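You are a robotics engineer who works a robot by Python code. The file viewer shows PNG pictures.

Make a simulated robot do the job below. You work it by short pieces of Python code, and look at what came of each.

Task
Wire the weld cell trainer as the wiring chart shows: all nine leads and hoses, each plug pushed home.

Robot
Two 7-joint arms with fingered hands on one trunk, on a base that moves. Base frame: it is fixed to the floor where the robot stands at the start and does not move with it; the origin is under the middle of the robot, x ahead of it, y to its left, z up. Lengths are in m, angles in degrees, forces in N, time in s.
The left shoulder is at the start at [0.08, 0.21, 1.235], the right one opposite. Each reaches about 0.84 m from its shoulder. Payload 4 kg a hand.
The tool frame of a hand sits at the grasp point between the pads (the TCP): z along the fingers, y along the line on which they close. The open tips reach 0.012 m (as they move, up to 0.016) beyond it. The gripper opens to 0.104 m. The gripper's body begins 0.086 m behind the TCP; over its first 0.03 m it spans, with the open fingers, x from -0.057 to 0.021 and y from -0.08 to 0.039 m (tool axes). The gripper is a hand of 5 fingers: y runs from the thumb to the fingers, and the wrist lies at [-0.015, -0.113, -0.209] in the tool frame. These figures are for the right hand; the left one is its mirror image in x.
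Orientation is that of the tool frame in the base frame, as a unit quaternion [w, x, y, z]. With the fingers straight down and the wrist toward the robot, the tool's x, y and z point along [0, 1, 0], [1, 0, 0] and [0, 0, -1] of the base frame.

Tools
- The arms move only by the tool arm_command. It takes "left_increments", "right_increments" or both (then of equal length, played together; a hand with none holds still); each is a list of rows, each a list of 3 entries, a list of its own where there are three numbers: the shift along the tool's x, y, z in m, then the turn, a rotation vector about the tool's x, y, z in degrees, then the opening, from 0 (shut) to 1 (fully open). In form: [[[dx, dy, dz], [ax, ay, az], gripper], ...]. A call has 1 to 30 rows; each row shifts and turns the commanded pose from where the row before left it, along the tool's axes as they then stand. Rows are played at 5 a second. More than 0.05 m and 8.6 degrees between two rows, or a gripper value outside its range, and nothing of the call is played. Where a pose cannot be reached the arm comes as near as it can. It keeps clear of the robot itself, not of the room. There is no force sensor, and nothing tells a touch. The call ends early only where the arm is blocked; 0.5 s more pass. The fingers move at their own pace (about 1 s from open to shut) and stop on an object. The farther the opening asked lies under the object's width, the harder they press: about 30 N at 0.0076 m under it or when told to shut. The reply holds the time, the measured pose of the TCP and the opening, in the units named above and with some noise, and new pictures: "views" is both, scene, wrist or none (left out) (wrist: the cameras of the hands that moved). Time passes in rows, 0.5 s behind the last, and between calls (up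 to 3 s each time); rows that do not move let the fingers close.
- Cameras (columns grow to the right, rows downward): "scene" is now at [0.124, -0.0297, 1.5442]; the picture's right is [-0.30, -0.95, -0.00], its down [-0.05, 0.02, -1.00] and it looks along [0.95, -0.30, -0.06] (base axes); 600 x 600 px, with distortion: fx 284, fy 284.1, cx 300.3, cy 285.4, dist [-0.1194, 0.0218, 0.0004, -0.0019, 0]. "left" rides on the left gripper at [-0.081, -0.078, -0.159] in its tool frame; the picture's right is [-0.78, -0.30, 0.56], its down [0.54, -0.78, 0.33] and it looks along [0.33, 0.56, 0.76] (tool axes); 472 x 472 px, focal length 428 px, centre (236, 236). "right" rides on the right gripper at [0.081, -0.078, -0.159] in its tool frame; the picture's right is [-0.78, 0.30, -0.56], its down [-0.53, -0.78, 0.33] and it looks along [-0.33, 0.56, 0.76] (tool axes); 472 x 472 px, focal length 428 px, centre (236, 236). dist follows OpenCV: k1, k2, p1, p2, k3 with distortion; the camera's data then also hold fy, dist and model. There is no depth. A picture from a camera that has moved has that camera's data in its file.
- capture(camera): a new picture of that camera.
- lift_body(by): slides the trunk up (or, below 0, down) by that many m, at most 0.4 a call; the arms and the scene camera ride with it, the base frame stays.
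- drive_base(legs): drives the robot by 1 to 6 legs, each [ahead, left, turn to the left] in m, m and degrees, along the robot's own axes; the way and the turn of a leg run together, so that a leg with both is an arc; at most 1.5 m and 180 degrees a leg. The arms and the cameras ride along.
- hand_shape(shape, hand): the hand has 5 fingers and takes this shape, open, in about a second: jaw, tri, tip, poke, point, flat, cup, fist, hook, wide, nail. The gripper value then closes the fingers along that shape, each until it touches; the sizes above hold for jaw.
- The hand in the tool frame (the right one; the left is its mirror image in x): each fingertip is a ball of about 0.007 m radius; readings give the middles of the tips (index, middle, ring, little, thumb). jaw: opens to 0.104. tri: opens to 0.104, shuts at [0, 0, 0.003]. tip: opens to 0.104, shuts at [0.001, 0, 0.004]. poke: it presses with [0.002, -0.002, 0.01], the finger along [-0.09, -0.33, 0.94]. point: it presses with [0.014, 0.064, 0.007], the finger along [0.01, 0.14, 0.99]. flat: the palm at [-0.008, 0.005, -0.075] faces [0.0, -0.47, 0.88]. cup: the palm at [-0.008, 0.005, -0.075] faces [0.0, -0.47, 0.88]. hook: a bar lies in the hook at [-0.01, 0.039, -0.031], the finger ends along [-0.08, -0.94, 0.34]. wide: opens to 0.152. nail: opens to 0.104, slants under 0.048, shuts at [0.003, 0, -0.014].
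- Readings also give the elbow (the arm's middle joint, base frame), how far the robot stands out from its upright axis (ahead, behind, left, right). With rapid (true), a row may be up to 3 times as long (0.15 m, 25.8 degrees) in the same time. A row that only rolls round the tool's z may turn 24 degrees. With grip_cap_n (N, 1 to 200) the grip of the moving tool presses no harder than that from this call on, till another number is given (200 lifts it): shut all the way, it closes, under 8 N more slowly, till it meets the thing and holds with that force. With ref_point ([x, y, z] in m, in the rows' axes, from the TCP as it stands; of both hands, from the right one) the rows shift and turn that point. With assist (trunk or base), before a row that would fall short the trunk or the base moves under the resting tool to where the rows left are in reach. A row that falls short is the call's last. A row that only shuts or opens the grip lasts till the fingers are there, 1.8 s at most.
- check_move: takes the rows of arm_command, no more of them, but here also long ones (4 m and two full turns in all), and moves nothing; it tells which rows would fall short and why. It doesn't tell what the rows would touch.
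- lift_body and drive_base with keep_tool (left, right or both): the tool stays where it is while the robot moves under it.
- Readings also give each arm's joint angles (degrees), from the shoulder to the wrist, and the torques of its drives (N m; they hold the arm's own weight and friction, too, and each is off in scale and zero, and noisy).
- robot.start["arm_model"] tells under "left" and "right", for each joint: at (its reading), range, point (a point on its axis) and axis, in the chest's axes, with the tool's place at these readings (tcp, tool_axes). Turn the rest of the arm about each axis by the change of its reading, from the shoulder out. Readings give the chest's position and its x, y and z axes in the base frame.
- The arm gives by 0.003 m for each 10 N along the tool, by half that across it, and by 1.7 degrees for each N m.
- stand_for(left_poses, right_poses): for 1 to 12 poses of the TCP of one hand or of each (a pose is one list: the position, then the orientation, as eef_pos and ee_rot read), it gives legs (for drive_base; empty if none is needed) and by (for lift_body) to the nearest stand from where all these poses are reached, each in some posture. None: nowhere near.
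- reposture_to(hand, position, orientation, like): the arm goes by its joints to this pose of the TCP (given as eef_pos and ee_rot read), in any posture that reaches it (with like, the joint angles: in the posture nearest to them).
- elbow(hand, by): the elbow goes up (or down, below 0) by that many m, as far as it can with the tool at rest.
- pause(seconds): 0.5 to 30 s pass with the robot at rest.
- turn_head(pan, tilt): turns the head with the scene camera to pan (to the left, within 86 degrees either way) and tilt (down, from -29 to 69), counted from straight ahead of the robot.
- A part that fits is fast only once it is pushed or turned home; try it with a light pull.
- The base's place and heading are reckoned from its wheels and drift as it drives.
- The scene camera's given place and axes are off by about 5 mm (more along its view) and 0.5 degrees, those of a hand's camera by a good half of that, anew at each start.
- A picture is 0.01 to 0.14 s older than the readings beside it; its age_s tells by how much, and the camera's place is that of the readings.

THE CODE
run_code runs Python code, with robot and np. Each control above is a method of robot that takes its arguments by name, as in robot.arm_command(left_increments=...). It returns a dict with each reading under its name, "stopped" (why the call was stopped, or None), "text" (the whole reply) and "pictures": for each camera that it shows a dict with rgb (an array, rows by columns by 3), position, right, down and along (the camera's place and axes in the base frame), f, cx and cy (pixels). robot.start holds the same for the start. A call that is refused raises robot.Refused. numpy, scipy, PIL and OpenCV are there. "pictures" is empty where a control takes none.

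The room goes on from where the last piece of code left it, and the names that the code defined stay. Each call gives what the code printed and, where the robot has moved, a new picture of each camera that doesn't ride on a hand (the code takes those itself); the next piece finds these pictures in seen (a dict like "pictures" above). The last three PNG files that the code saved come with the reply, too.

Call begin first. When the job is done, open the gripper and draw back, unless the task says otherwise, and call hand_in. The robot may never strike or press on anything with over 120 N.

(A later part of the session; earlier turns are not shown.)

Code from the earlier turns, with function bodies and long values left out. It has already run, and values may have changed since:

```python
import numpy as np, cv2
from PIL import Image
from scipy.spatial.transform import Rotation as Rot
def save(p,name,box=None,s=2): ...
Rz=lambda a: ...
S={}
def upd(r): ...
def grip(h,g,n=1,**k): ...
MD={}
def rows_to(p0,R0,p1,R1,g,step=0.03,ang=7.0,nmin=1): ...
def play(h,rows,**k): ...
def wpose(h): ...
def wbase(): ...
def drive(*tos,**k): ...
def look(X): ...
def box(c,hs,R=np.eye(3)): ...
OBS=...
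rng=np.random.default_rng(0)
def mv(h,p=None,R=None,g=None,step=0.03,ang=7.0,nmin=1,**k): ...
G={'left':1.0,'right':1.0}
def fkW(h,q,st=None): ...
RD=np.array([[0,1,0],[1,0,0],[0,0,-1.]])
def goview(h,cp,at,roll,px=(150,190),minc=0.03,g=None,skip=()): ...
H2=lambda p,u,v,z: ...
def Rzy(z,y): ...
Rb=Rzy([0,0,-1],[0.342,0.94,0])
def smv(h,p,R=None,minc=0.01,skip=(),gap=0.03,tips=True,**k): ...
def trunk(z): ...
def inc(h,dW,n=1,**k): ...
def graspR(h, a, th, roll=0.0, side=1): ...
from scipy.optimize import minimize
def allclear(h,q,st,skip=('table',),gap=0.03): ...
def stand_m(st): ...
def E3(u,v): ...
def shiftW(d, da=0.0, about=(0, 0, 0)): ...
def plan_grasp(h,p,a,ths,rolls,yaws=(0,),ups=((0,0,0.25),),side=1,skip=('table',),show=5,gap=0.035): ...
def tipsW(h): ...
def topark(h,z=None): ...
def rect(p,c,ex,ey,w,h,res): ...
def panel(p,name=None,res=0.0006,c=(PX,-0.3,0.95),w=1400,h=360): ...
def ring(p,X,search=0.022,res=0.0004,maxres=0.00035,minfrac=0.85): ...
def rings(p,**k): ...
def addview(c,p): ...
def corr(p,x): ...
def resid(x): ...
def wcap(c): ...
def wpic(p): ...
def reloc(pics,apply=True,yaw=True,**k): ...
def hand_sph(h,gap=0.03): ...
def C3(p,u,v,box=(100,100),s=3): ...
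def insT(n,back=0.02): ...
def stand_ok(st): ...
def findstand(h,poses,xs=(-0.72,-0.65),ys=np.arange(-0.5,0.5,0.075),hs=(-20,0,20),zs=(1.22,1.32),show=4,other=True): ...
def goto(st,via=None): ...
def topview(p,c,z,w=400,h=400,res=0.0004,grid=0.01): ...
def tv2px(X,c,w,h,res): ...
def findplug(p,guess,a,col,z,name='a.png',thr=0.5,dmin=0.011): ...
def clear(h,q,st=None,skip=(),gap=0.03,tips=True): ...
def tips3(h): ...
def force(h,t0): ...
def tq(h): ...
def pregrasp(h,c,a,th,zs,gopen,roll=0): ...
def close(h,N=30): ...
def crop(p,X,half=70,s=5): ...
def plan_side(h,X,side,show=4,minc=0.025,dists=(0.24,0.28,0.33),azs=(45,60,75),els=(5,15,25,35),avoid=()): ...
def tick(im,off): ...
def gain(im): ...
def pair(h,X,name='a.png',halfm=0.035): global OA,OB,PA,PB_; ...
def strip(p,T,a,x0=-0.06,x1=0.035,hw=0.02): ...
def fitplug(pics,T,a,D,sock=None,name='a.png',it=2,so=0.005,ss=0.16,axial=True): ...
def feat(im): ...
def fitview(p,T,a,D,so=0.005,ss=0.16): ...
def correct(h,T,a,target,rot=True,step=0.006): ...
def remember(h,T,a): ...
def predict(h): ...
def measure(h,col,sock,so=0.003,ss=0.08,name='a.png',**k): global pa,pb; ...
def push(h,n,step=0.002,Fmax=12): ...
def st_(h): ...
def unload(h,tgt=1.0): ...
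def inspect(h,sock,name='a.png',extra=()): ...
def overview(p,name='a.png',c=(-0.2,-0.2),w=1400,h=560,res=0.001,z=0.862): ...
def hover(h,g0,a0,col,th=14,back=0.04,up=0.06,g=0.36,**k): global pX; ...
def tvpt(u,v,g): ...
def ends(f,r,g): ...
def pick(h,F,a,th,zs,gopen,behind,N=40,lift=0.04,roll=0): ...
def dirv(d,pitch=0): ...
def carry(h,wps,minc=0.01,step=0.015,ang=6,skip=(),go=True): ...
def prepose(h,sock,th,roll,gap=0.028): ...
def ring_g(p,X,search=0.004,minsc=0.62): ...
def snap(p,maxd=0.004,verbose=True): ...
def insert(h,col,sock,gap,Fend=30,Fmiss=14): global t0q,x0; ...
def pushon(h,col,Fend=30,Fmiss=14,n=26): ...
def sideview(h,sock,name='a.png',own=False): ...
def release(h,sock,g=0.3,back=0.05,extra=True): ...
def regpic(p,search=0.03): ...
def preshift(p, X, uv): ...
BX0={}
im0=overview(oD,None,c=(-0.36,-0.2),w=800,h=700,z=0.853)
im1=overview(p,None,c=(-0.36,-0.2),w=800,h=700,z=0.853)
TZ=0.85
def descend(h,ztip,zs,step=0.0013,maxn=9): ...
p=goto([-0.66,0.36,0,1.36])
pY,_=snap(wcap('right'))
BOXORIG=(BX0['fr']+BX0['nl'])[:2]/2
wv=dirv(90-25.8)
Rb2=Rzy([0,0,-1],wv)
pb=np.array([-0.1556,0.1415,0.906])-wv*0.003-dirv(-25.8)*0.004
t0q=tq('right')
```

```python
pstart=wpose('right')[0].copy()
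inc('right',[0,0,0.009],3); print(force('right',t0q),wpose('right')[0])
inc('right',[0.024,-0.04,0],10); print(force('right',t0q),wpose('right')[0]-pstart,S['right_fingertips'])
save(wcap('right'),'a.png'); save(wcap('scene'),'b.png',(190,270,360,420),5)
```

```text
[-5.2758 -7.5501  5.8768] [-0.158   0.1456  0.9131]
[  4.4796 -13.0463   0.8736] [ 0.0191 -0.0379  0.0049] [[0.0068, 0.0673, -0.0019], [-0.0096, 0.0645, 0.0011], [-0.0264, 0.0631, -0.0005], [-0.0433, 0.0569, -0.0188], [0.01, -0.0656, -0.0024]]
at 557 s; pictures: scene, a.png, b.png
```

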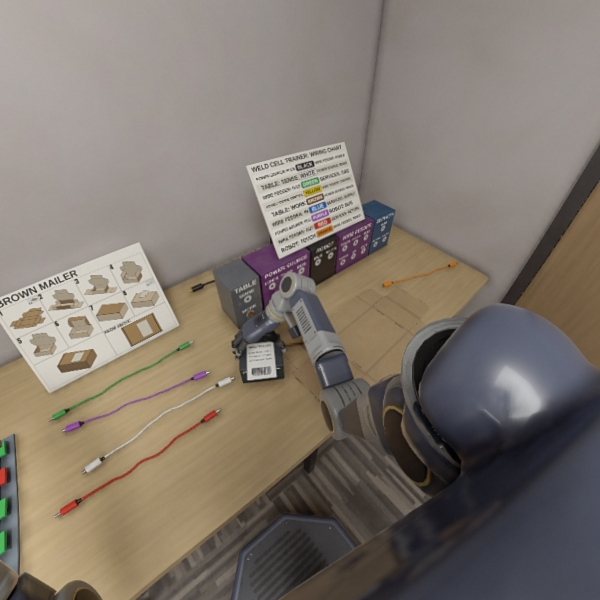

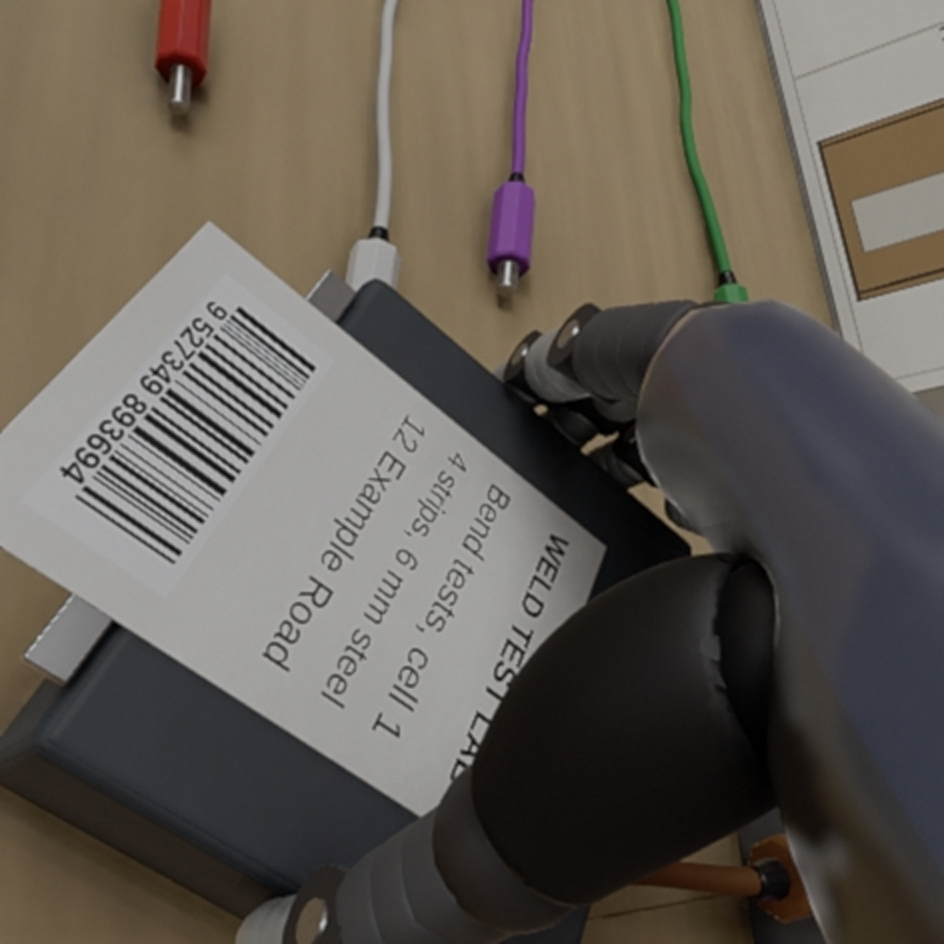

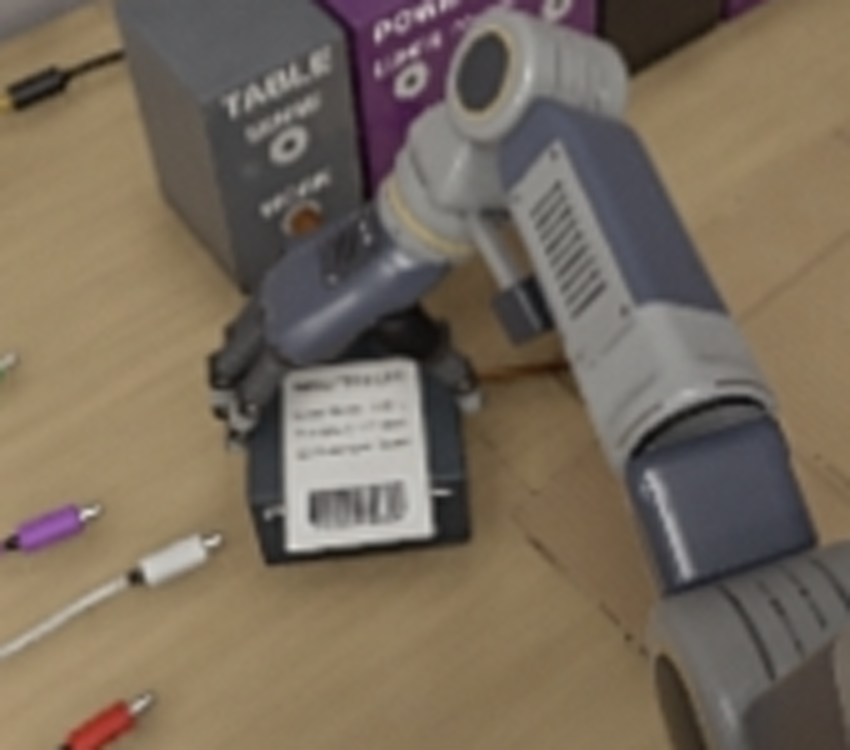

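```python
def boxpose(p,fl,nl):
    A=H2(p,*fl,0.9248)[:2]; Bn=H2(p,*nl,0.9248)[:2]; d=A-Bn; d0=(BX0['lab_fl']-BX0['lab_nl'])[:2]
    ang=np.arctan2(d[1],d[0])-np.arctan2(d0[1],d0[0]); R=Rz(ang)[:2,:2]
    c=(A+Bn)/2+R@(BOXORIG-(BX0['lab_fl']+BX0['lab_nl'])[:2]/2); print('box centre',c,'off',c-BOXORIG,np.linalg.norm(c-BOXORIG).round(4),'turn',np.degrees(ang).round(1),'len',np.linalg.norm(d).round(4)); return c,ang
pY=wcap('right'); c,ang=boxpose(pY,(606,548),(210,221))
tg=BOXORIG+[-0.033,0.019]; d=tg-c; print(d)
p0,R0=wpose('right'); play('right',rows_to(p0,R0,p0+[d[0]*0.9,d[1]*0.9,0],Rz(np.radians(3))@R0,G['right'],0.004)); print(force('right',t0q),S['right_fingertips'])
pY=wcap('right'); save(pY,'a.png'); save(wcap('scene'),'b.png',(190,270,360,420),5)
```

```text
box centre [-0.1421  0.1071] off [-0.0652  0.0604] 0.0889 turn -9.8 len 0.1147
[ 0.0322 -0.0414]
[ 10.3213 -13.4402   0.1077] [[0.0065, 0.0676, -0.0024], [-0.0096, 0.0645, 0.0011], [-0.0269, 0.0615, -0.0008], [-0.0433, 0.0569, -0.0188], [0.0202, -0.0639, -0.0013]]
at 560 s; pictures: scene, a.png, b.png
```

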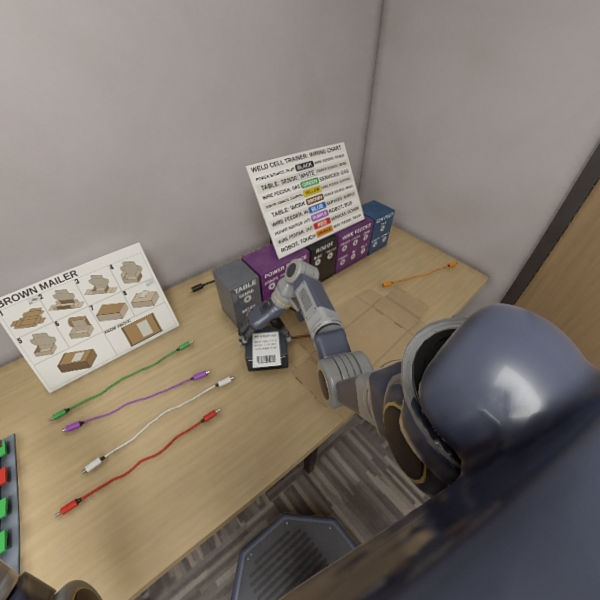

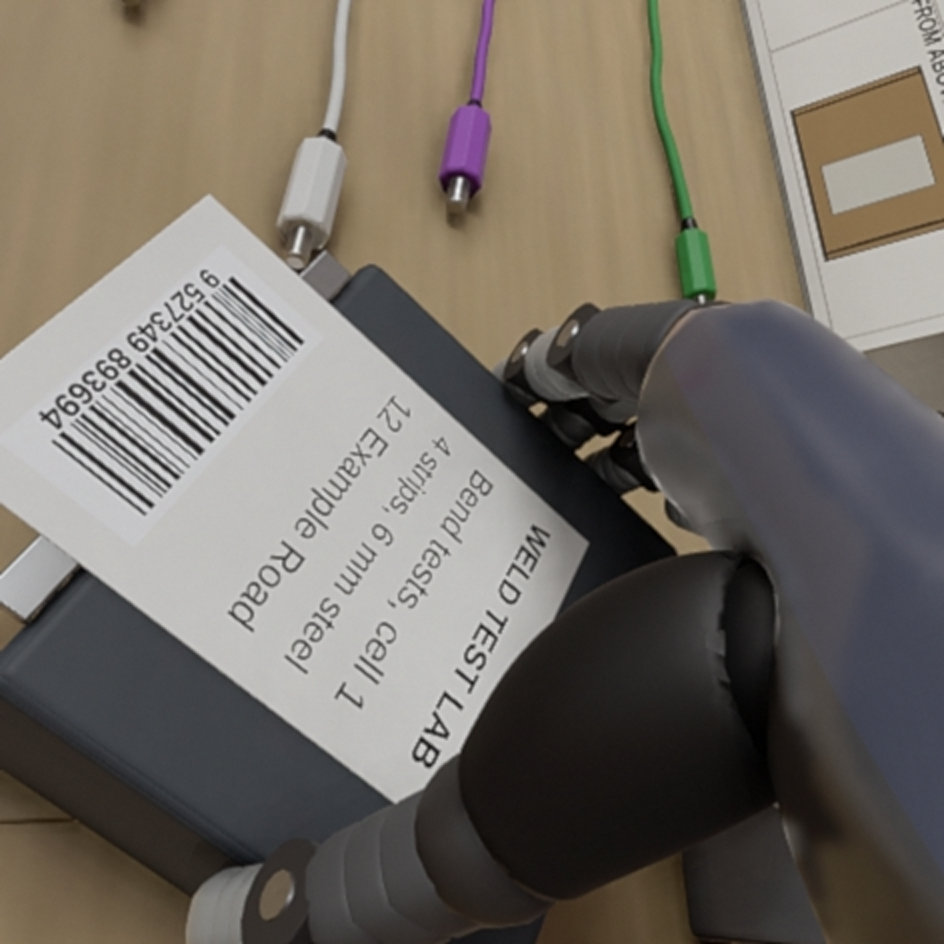

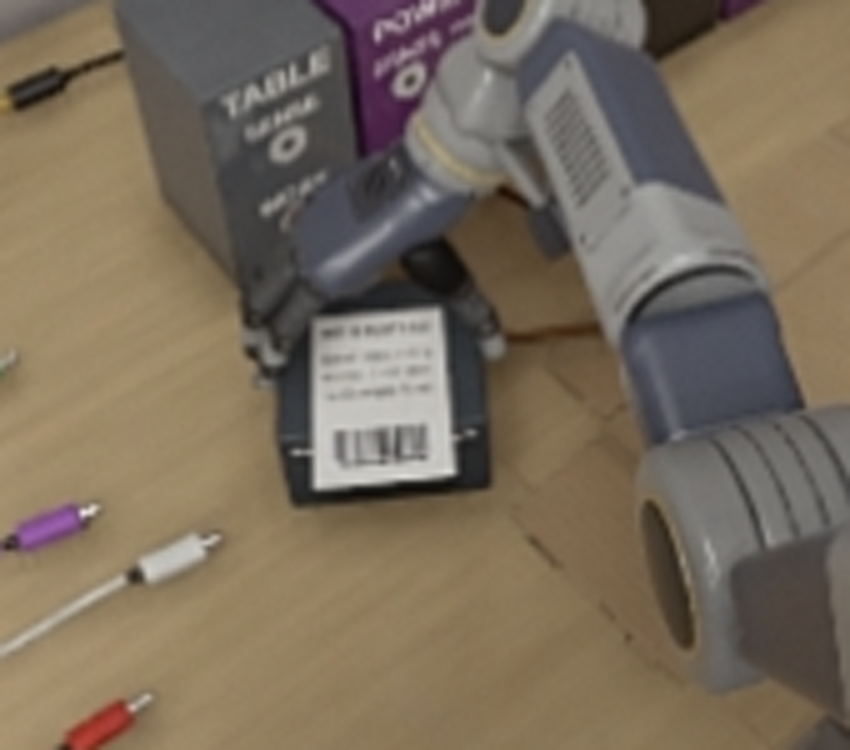

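```python
c,ang=boxpose(pY,(588,542),(210,194))
inc('right',[-0.004,0.005,-0.002],2); print(force('right',t0q))
G['right']=1.0; grip('right',1.0); inc('right',[0,0,0.04],5)
smv('right',[-0.07,0.03,1.07],Rb2)
pY,_=snap(wcap('right')); _=overview(pY,c=(-0.11,0.03),w=800,h=800,res=0.0004,z=0.9248); save(pY,'b.png')
```

```text
box centre [-0.1219  0.0752] off [-0.0451  0.0286] 0.0534 turn -11.2 len 0.1152
[ 7.3867 -7.4564 -4.1695]
path right err 0.0 clear (0.041, 'blk', 0) margin 13 q [  26.   58.    1.   47.   37. -102.  -81.]
snap right ['T_SENSE'] 0 [2.1 1.5 2. ] [ 0.04  0.04 -0.01] res px 0.04
at 565 s; pictures: scene, a.png, b.png
```

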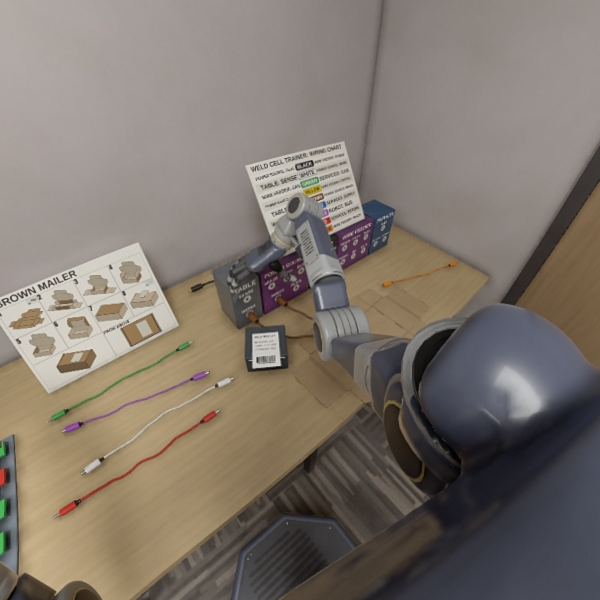

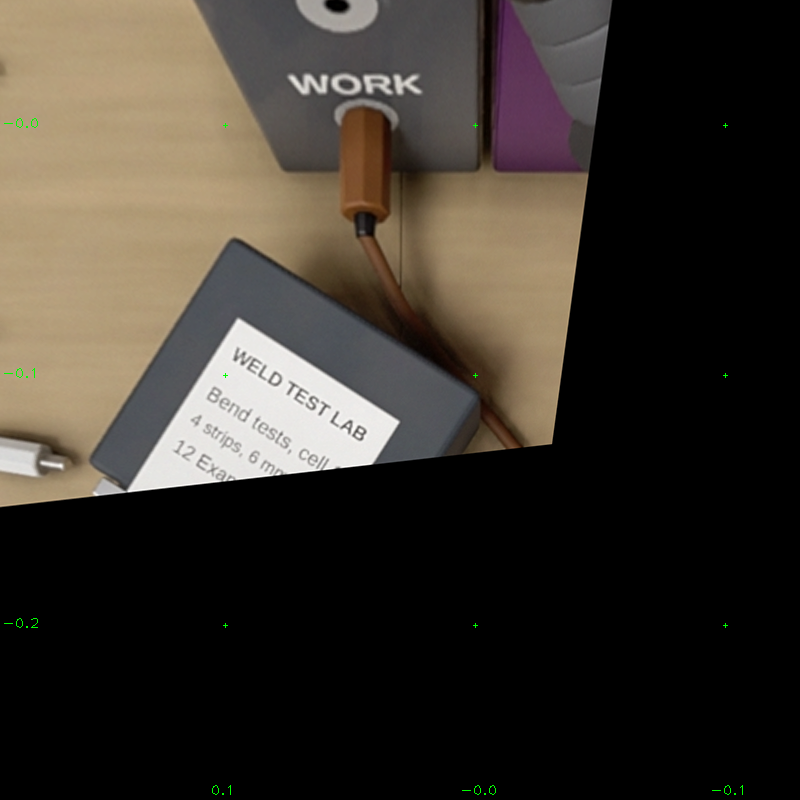

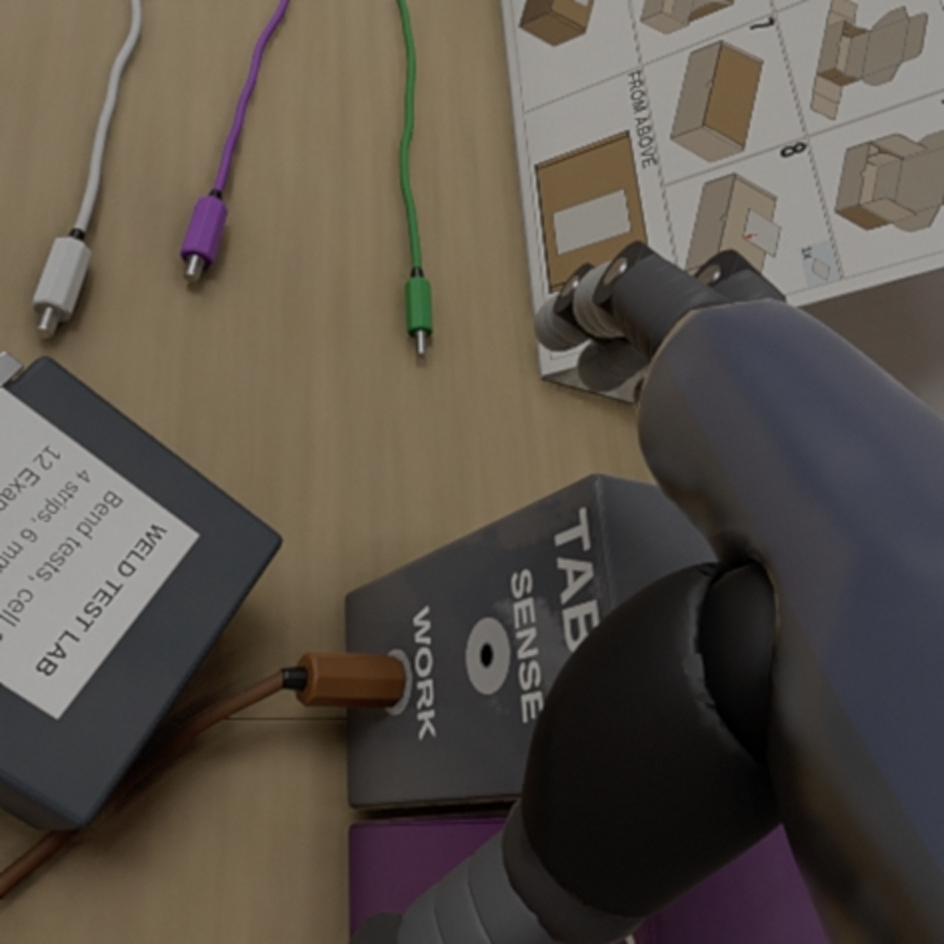

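```python
def boxgrab(c,ang):
    global t0q
    a0=-21.5+np.degrees(ang); wv=dirv(90+a0); R=Rzy([0,0,-1],wv); pb=np.r_[c,0.906]-wv*0.003-dirv(a0)*0.004
    smv('right',pb+[0,0,0.05],R,skip=('blk',),g=1.0); t0q=tq('right'); mv('right',pb,R,step=0.008)
    G['right']=0.3; grip('right',0.3,grip_cap_n=50); upd(robot.pause(seconds=1)); print(S['right_fingertips'],force('right',t0q))
    inc('right',[0,0,0.011],3); print(force('right',t0q))
boxgrab(c,ang)
p0,R0=wpose('right'); play('right',rows_to(p0,R0,p0+[0.024,-0.014,0],Rz(np.radians(6))@R0,G['right'],0.003)); print(force('right',t0q),S['right_fingertips'])
pY=wcap('right'); save(pY,'a.png')
```

```text
path right err 0.0 clear (0.064, 'trainer', 12) margin 14 q [ 23.  34.   2.  65.  36. -92. -78.]
[[0.0059, 0.0678, -0.0026], [-0.0109, 0.0647, 0.0003], [-0.0267, 0.0643, -0.002], [-0.0428, 0.0563, -0.0192], [-0.0006, -0.0658, -0.0018]] [-4.2685 -4.3367 -3.7275]
[-5.4866 -3.2449 11.7173]
[ 9.1519 -3.603   7.1825] [[0.0079, 0.0646, -0.0005], [-0.0096, 0.0633, 0.0023], [-0.0259, 0.0636, -0.0015], [-0.0427, 0.0559, -0.0189], [0.0017, -0.0672, -0.002]]
at 573 s; pictures: scene, a.png
```

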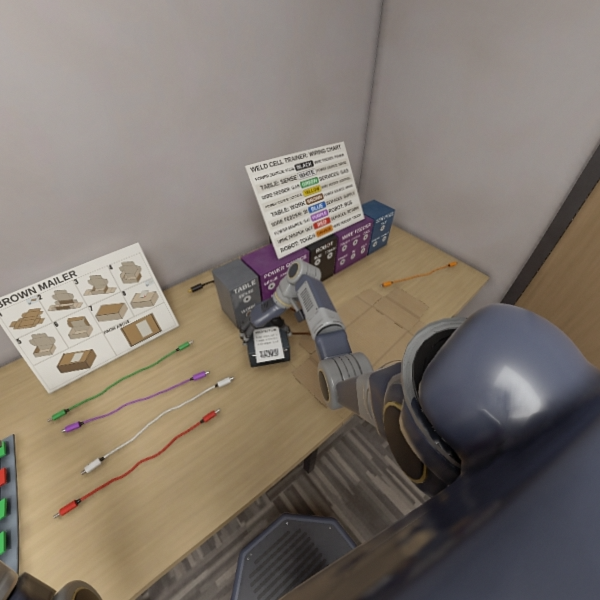

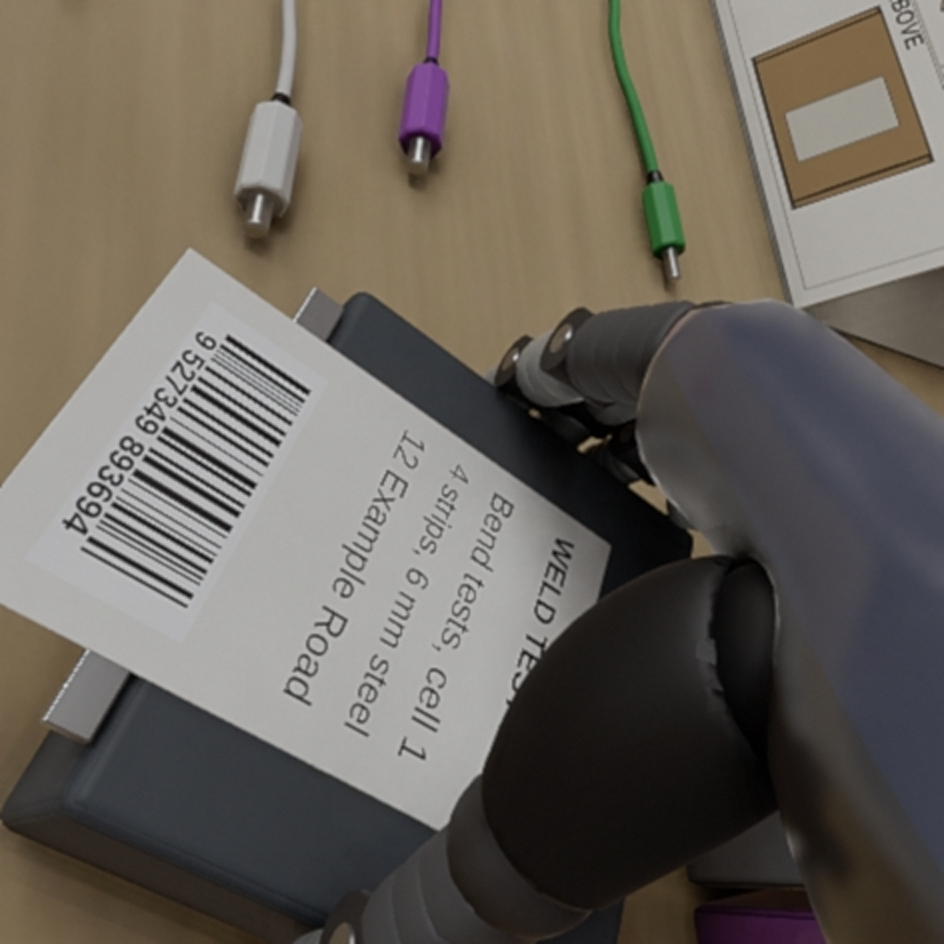

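```python
c,ang=boxpose(pY,(611,547),(191,248))
inc('right',[-0.004,0.002,-0.006],2); print(force('right',t0q))
G['right']=1.0; grip('right',1.0); inc('right',[0,0,0.05],5)
smv('right',[-0.11,-0.01,1.08],Rb2)
pY,_=snap(wcap('right')); _=overview(pY,c=(-0.11,0.0),w=800,h=800,res=0.0004,z=0.9248); save(pY,'b.png')
```

```text
box centre [-0.1083  0.0601] off [-0.0315  0.0134] 0.0342 turn -6.4 len 0.1153
[ 4.5895 -1.8246 -0.3957]
path right err 0.0 clear (0.047, 'blk', 0) margin 6 q [  31.   55.    2.   54.   38. -109.  -84.]
snap right ['T_SENSE'] 0 [0.7 1.8 1.3] [ 0.05  0.04 -0.01] res px 0.05
at 578 s; pictures: scene, a.png, b.png
```

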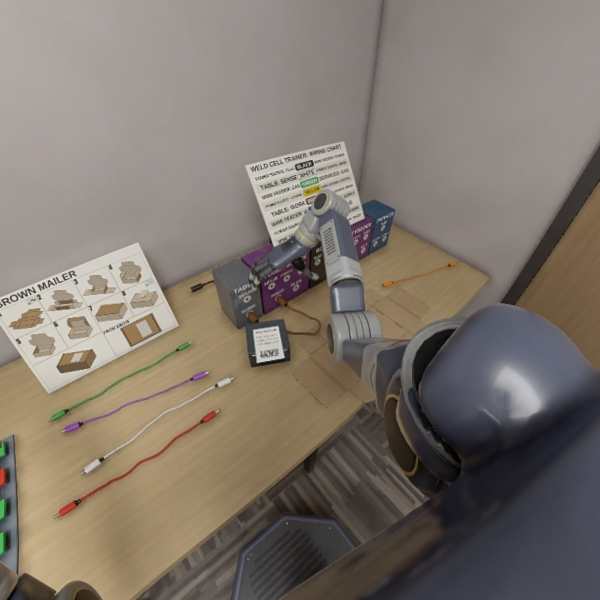

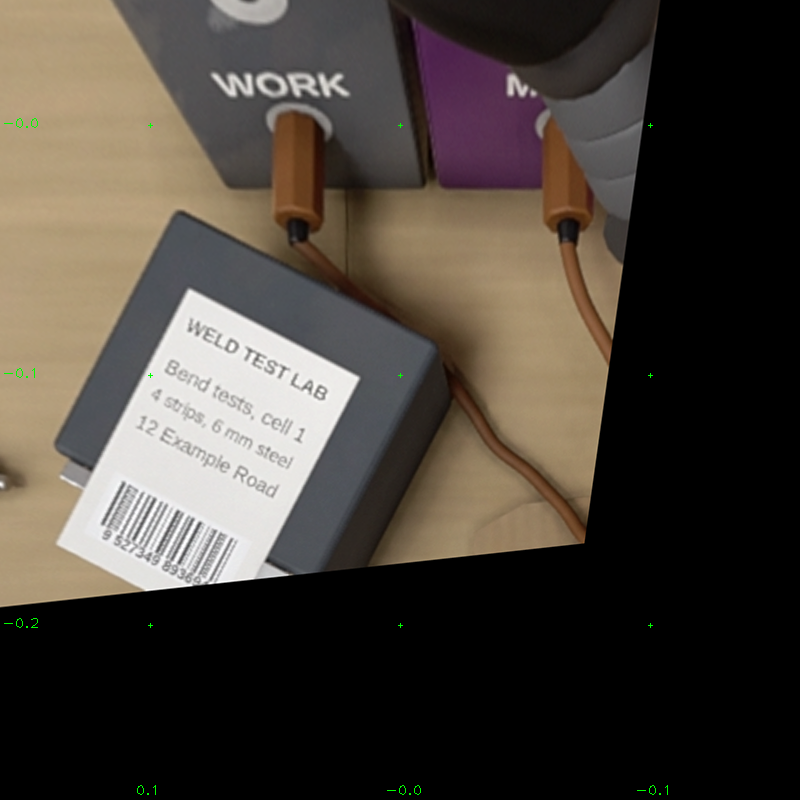

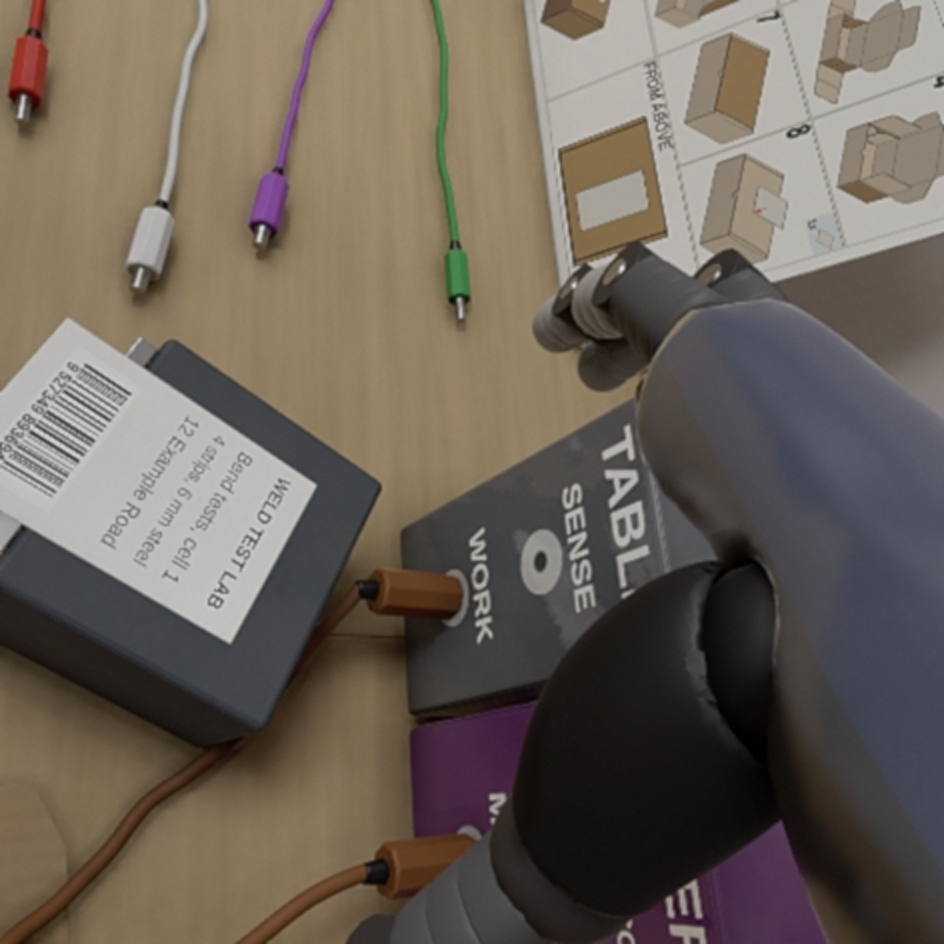

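```python
OBS['blk']=box([-0.108,0.060,0.887],[0.053,0.06,0.037],Rz(np.radians(-27.5))); OBS['label']=box([-0.135,0.074,0.923],[0.058,0.04,0.002],Rz(np.radians(-27.5)))
topark('right'); upd(robot.hand_shape(shape='tri',hand='right')); G['right']=0.33; grip('right',0.33)
def optfix(h,p,R,x0,sm=0.02):
    p=np.array(p)
    def un(x): return x[:7]*57.3,np.array([x[7],x[8],x[9]*57.3,x[10]])
    def eq(x):
        q,st=un(x); pp,RR_=fkW(h,q,st); return np.r_[(pp-p)*10,Rot.from_matrix(RR_@R.T).as_rotvec()]
    def ineq(x):
        q,st=un(x); c,t=allclear(h,q,st); return np.r_[(c-x[11])*10,t*10,(stand_m(st)-sm)*10]
    m=MD[h]['rng']; bd=[((lo+6)/57.3,(hi-6)/57.3) for lo,hi in m]; bd[3]=(15/57.3,2.4); bd+=[(-0.8,-0.3),(0.2,0.7),(-1.,1.),(1.15,1.46),(-0.1,0.1)]
    r=minimize(lambda x:-x[11]*10,x0,bounds=bd,constraints=[dict(type='eq',fun=eq),dict(type='ineq',fun=ineq)],method='SLSQP',options=dict(maxiter=80))
    q,st=un(r.x); return np.abs(eq(r.x)).max()<0.01 and ineq(r.x).min()>-0.01,r.x[11],q,st
for th in(5,14):
  for roll in(0,12):
    R_=graspR('right',[0,1,0],th,roll); res=[]
    for i in range(3):
        o=optfix('right',[0.279,0.123,0.864],R_,np.r_[(np.array([40,55,0,30,0,-50,0])+rng.normal(size=7)*[10,10,20,8,30,20,30])/57.3,-0.46,0.37,20/57.3,1.35,0])
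        if o[0]: res.append(o)
    res.sort(key=lambda t:-t[1])
    for o in res[:2]: print(th,roll,round(o[1],3),o[2].round(0),o[3].round(3),clear('right',o[2],o[3],('table',)))
```

```text
path right err 0.0 clear (0.108, 'trainer', 1) margin 7 q [  8.  30.   3. 105.  -1. -92.  -1.]
5 0 0.011 [ 23.  50. -58.  30.  47. -32.   4.] [-0.4    0.371 -0.     1.363] (0.011, 'trainer', 24)
5 0 0.01 [  8.  57. -51.  20.  50. -34.  -1.] [-0.412  0.368 -6.837  1.329] (0.01, 'trainer', 24)
5 12 0.028 [ 41.  47.  -4.  31.  14. -55. -15.] [-0.448  0.357 26.787  1.352] (0.028, 'wall', 13)
5 12 0.028 [ 36.  52.  -7.  15.  19. -44. -18.] [-0.437  0.378 21.109  1.386] (0.028, 'wall', 13)
14 0 0.002 [ 14.  64. -79.  17.  93. -33. -10.] [-0.429  0.363 -4.681  1.3  ] (0.002, 'trainer', 24)
14 0 0.001 [  9.  61. -62.  15.  79. -34. -14.] [-0.413  0.368 -7.552  1.316] (0.001, 'trainer', 32)
14 12 0.028 [ 44.  51.  14.  18.  13. -51. -26.] [-0.452  0.355 28.897  1.371] (0.028, 'wall', 13)
14 12 0.028 [ 54.  56.  25.  15.   4. -54. -33.] [-0.462  0.389 34.833  1.351] (0.028, 'wall', 13)
at 584 s; pictures: scene
```

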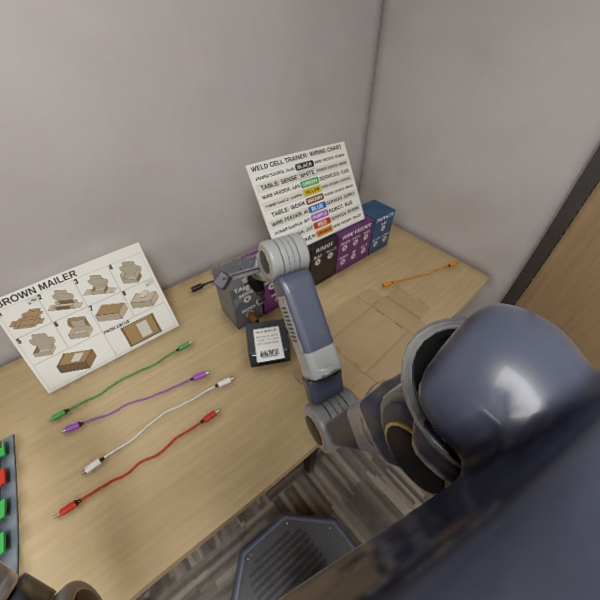

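```python
def gotoL(st):
    trunk(1.43); b=wbase()
    if b[1]<0.3: drive([min(b[0],-0.70),b[1],0]) if b[0]>-0.69 or abs(b[2])>2 else None; drive([-0.70,st[1],0])
    drive([-0.62,st[1],st[2]]); p=look([0,-0.25,0.93]); reloc([p],search=0.03)
    drive(st[:3]); p=look([0,-0.25,0.93]); reloc([p]); trunk(st[3]); print('base',wbase(),stand_ok(wbase()))
gotoL([-0.448,0.368,22,1.41])
pT=goview('right',[0.16,0.2,1.25],[0.24,0.06,0.85],-90,(140,200)); _=overview(pT,c=(0.24,0.04),w=900,h=600,res=0.0005,z=0.859)
```

```text
base [-0.62    0.3684 22.2855]
reloc n 12 d [ 3.8  2.9 -0.6] yaw 0.32 rms px 0.12
base [-0.4535  0.3696 22.164 ]
reloc n 2 d [ 0.2  2.4 -0. ] yaw 0.09 rms px 0.04
base [-0.4521  0.3679 22.0702] 0.033
path right err 0.0 clear (0.053, 'trainer', 2) margin 15 q [ 28.  41.   8.  76. -14. -98. -14.]
at 596 s; pictures: scene, a.png
```

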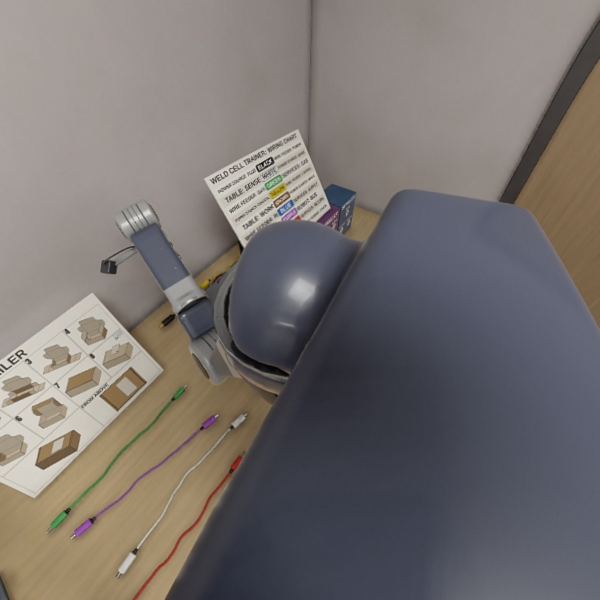

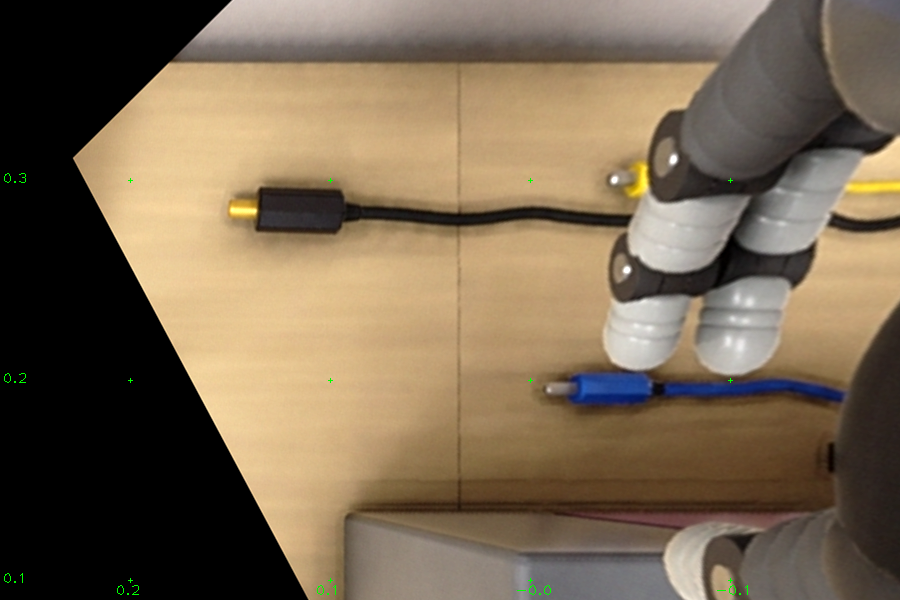

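```python
OBS['trainer']=box([0.076,-0.303,0.944],[0.059,0.398,0.094]); OBS['wall']=box([0.463,0,1],[0.1,3,2])
res=plan_grasp('right',[0.285,0.115,0.864],[0,1,0],(-16,-10,-4),(0,4,8),ups=((-0.02,0.01,0.24),),show=9)
```

```text
((0.025, 'trainer', 24), -4, 4, 0, array([ 31.,  49.,  11.,  15.,  -3., -30., -18.]))
((0.018, 'trainer', 24), -10, 0, 0, array([ 28.,  43.,   8.,  23., -10., -28.,  -9.]))
((0.015, 'sign', 21), -10, 4, 0, array([ 29.,  47.,   7.,  17., -12., -30.,  -8.]))
((0.01, 'sign', 21), -16, 0, 0, array([ 26.,  42.,   4.,  23., -22., -28.,   3.]))
((0.01, 'sign', 21), -10, 8, 0, array([ 29.,  54.,   6.,   7., -13., -30.,  -6.]))
((0.008, 'trainer', 24), -4, 0, 0, array([ 30.,  44.,  11.,  21.,   0., -29., -21.]))
((0.004, 'sign', 21), -16, 4, 0, array([ 27.,  47.,   3.,  17., -21., -30.,   2.]))
((-0.002, 'sign', 21), -16, 8, 0, array([ 27.,  53.,   1.,   7., -21., -31.,   3.]))
at 596 s; pictures: none, as the robot has not moved
```

```python
upd(robot.lift_body(by=-0.01))
R_=graspR('right',[0,1,0],-4,4)
smv('right',[0.265,0.125,1.1],R_,g=0.34); smv('right',[0.285,0.115,0.93],R_,step=0.015); t0q=tq('right')
smv('right',[0.285,0.115,0.885],R_,step=0.008); print(force('right',t0q))
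pX=wcap('right'); g0=np.array([0.285,0.115,0.86]); o=findplug(pX,g0,[0,1,0],'black',0.86)
```

```text
path right err 0.0 clear (0.047, 'wall', 7) margin 19 q [ 26.  46.  10.  68.  -3. -81. -15.]
path right err 0.0 clear (0.027, 'wall', 7) margin 37 q [ 28.  43.  11.  39.  -2. -49. -17.]
path right err 0.0001 clear (0.022, 'table', 0) margin 25 q [ 29.  45.  11.  27.  -2. -39. -17.]
[ 1.4045 -0.3381 -1.4318]
plug [0.2865 0.1123 0.86  ] dir 88.5 L 0.0587 W 0.029
at 603 s; pictures: scene, a.png
```

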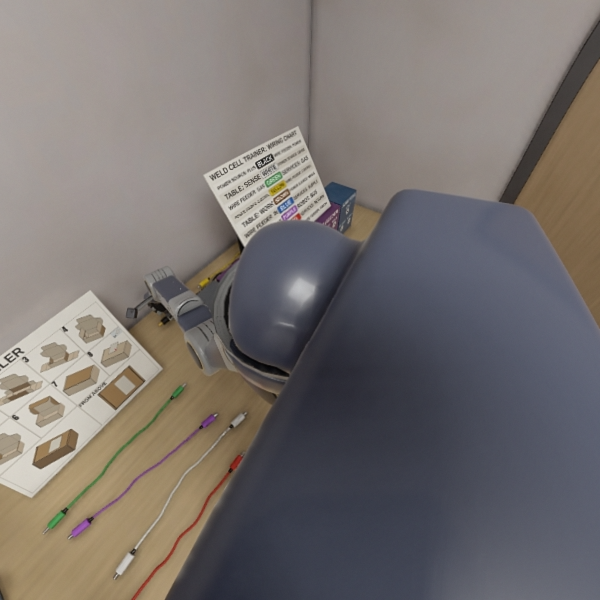

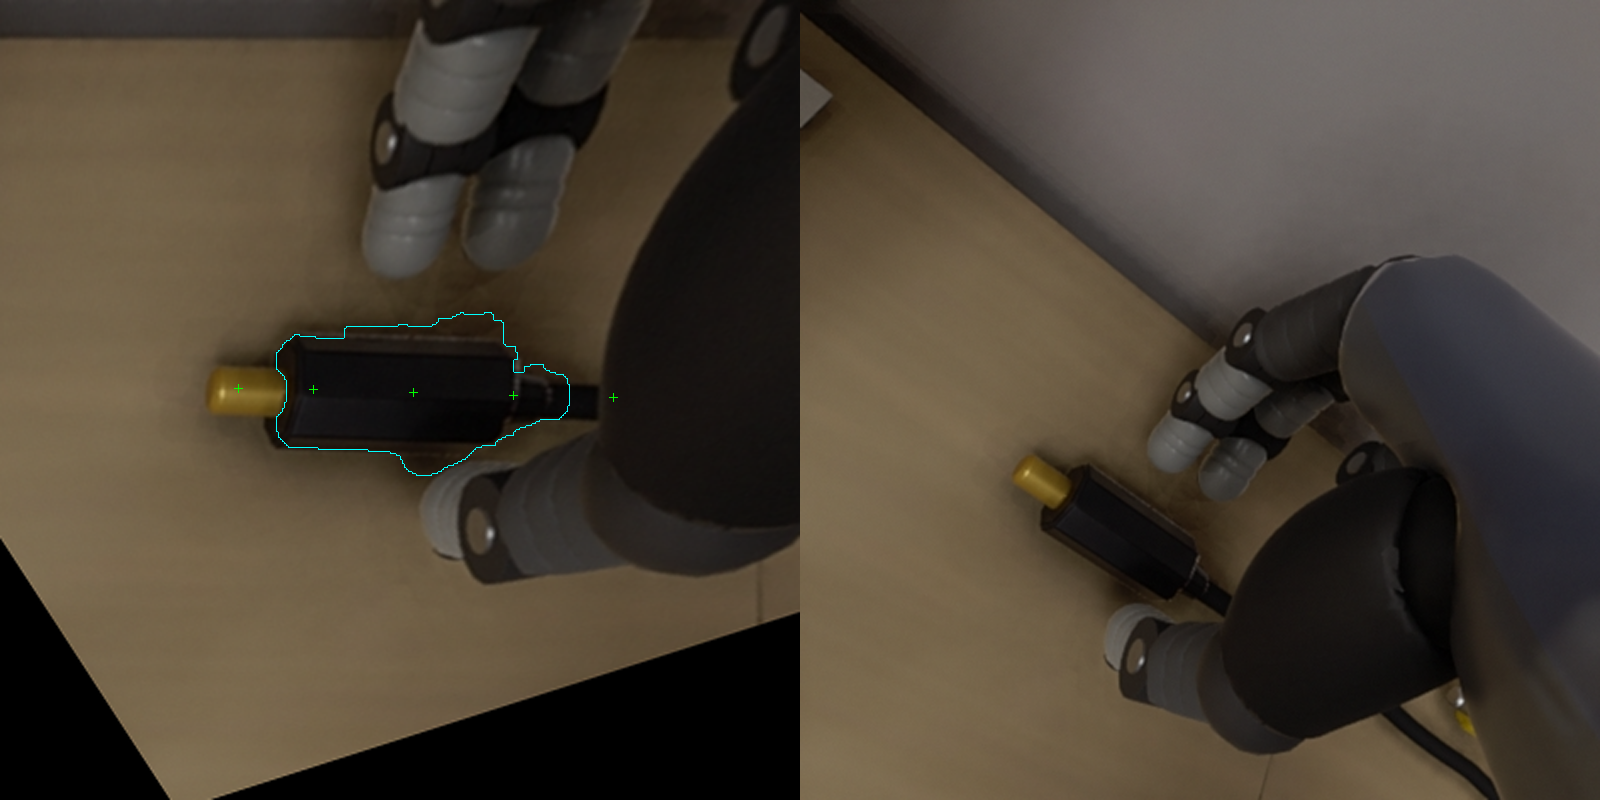

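```python
mv('right',[0.2855,0.117,0.8675],R_,step=0.006); descend('right',0,TZ); inc('right',[0,0,0.001]); close('right',35)
inc('right',[-0.005,0.003,0.04],5); print(S['right_grip_width']); save(wcap('right'),'a.png')
carry('right',[(np.array([0.25,0.15,1.05]),R_),(np.array([0.18,0.18,1.25]),Rzy([0.2,0.1,-0.95],[1,0,0]))],step=0.02)
upd(robot.lift_body(by=0.055))
Rh=Rzy([0.75,0.35,-0.55],[0.6,0.0,0.8])
carry('right',[(np.array([0.17,0.19,1.45]),Rzy([0.55,0.25,-0.8],[0.8,0.0,0.55])),(np.array([0.17,0.2,1.6]),Rh)],step=0.02)
p=look([0.15,0.25,1.2]); save(p,'b.png',(150,100,500,450),3)
```

```text
descend 0.8620|-0.3 0.8602|0.3 0.8587|-0.9 0.8584|-2.0 0.8589|-3.2
width 0.0134 [[0.0089, 0.015, 0.0038], [-0.0113, 0.015, 0.004], [-0.0002, -0.0141, 0.0035]]
0.0134
path right err 0.0 clear (0.037, 'wall', 7) margin 14 q [  21.   43.   13.  106.    5. -101.   -7.]
end err [ 2.  -0.4  2.2] 0.6 width 0.0134 [21.2, 43.4, 13.1, 106.2, 4.2, -101.5, -6.8]
path right err 0.0 clear (0.145, 'wall', 4) margin 13 q [ 21.  71.  21. 110.  22. -96.  -6.]
end err [-1.8 -1.   0.1] 0.3 width 0.0134 [22.1, 71.1, 21.0, 111.1, 23.2, -96.1, -5.6]
at 624 s; pictures: scene, a.png, b.png
```

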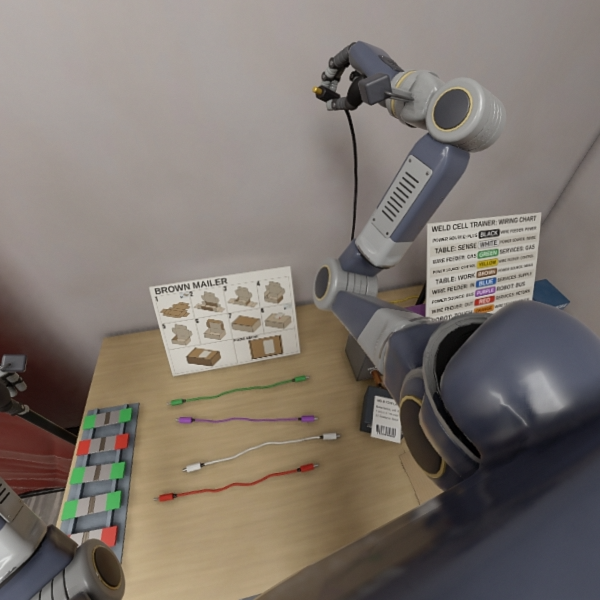

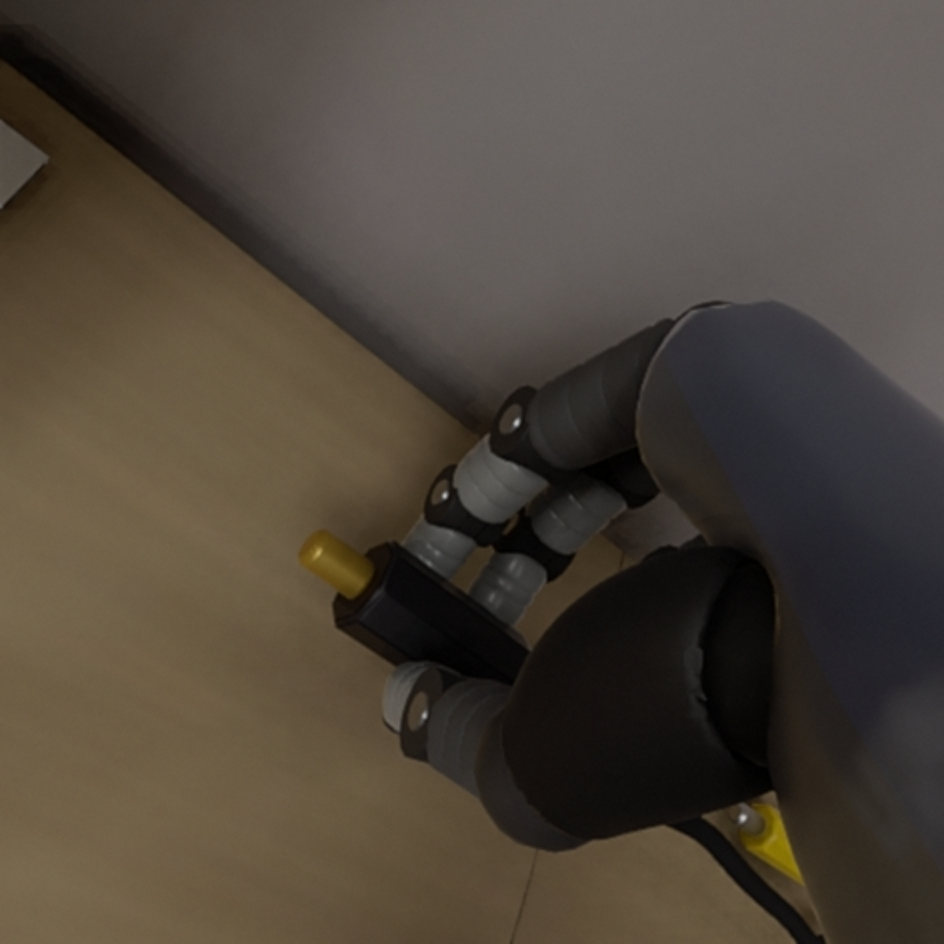

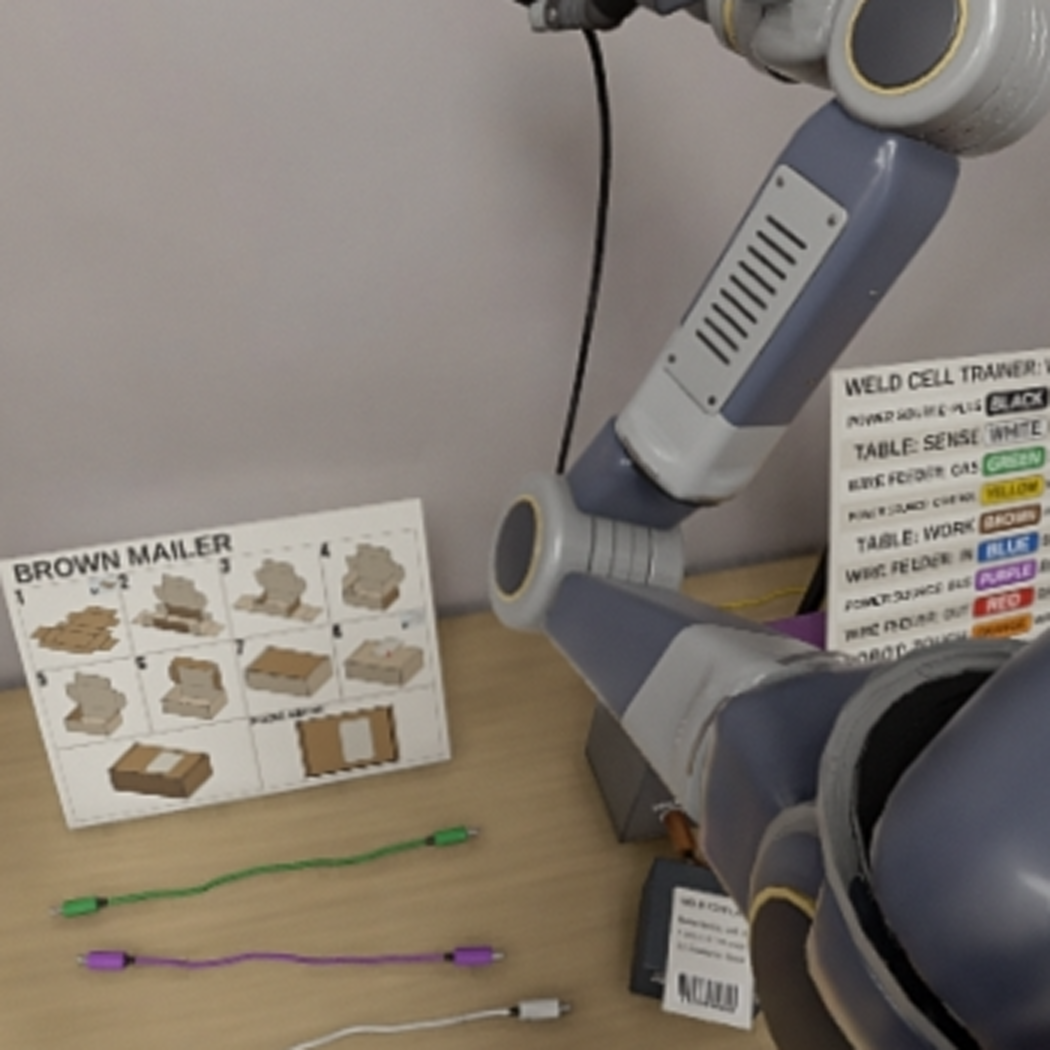

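```python
drive([-0.80,0.368,22],[-0.80,0.368,0],[-0.78,0.6,0])
p=look([0,-0.1,0.93]); reloc([p],search=0.03); print(wpose('right')[0],S['right_grip_width'])
upd(robot.pause(seconds=4))
p=look([-0.25,0.25,1.1]); save(p,'b.png',(100,50,550,450),2.5)
```

```text
base [-0.7855  0.5971  0.1702]
reloc n 4 d [ 3.  -2.1 -0. ] yaw 0.23 rms px 0.04
[-0.2734  0.2165  1.5996] 0.0001
at 642 s; pictures: scene, b.png
```

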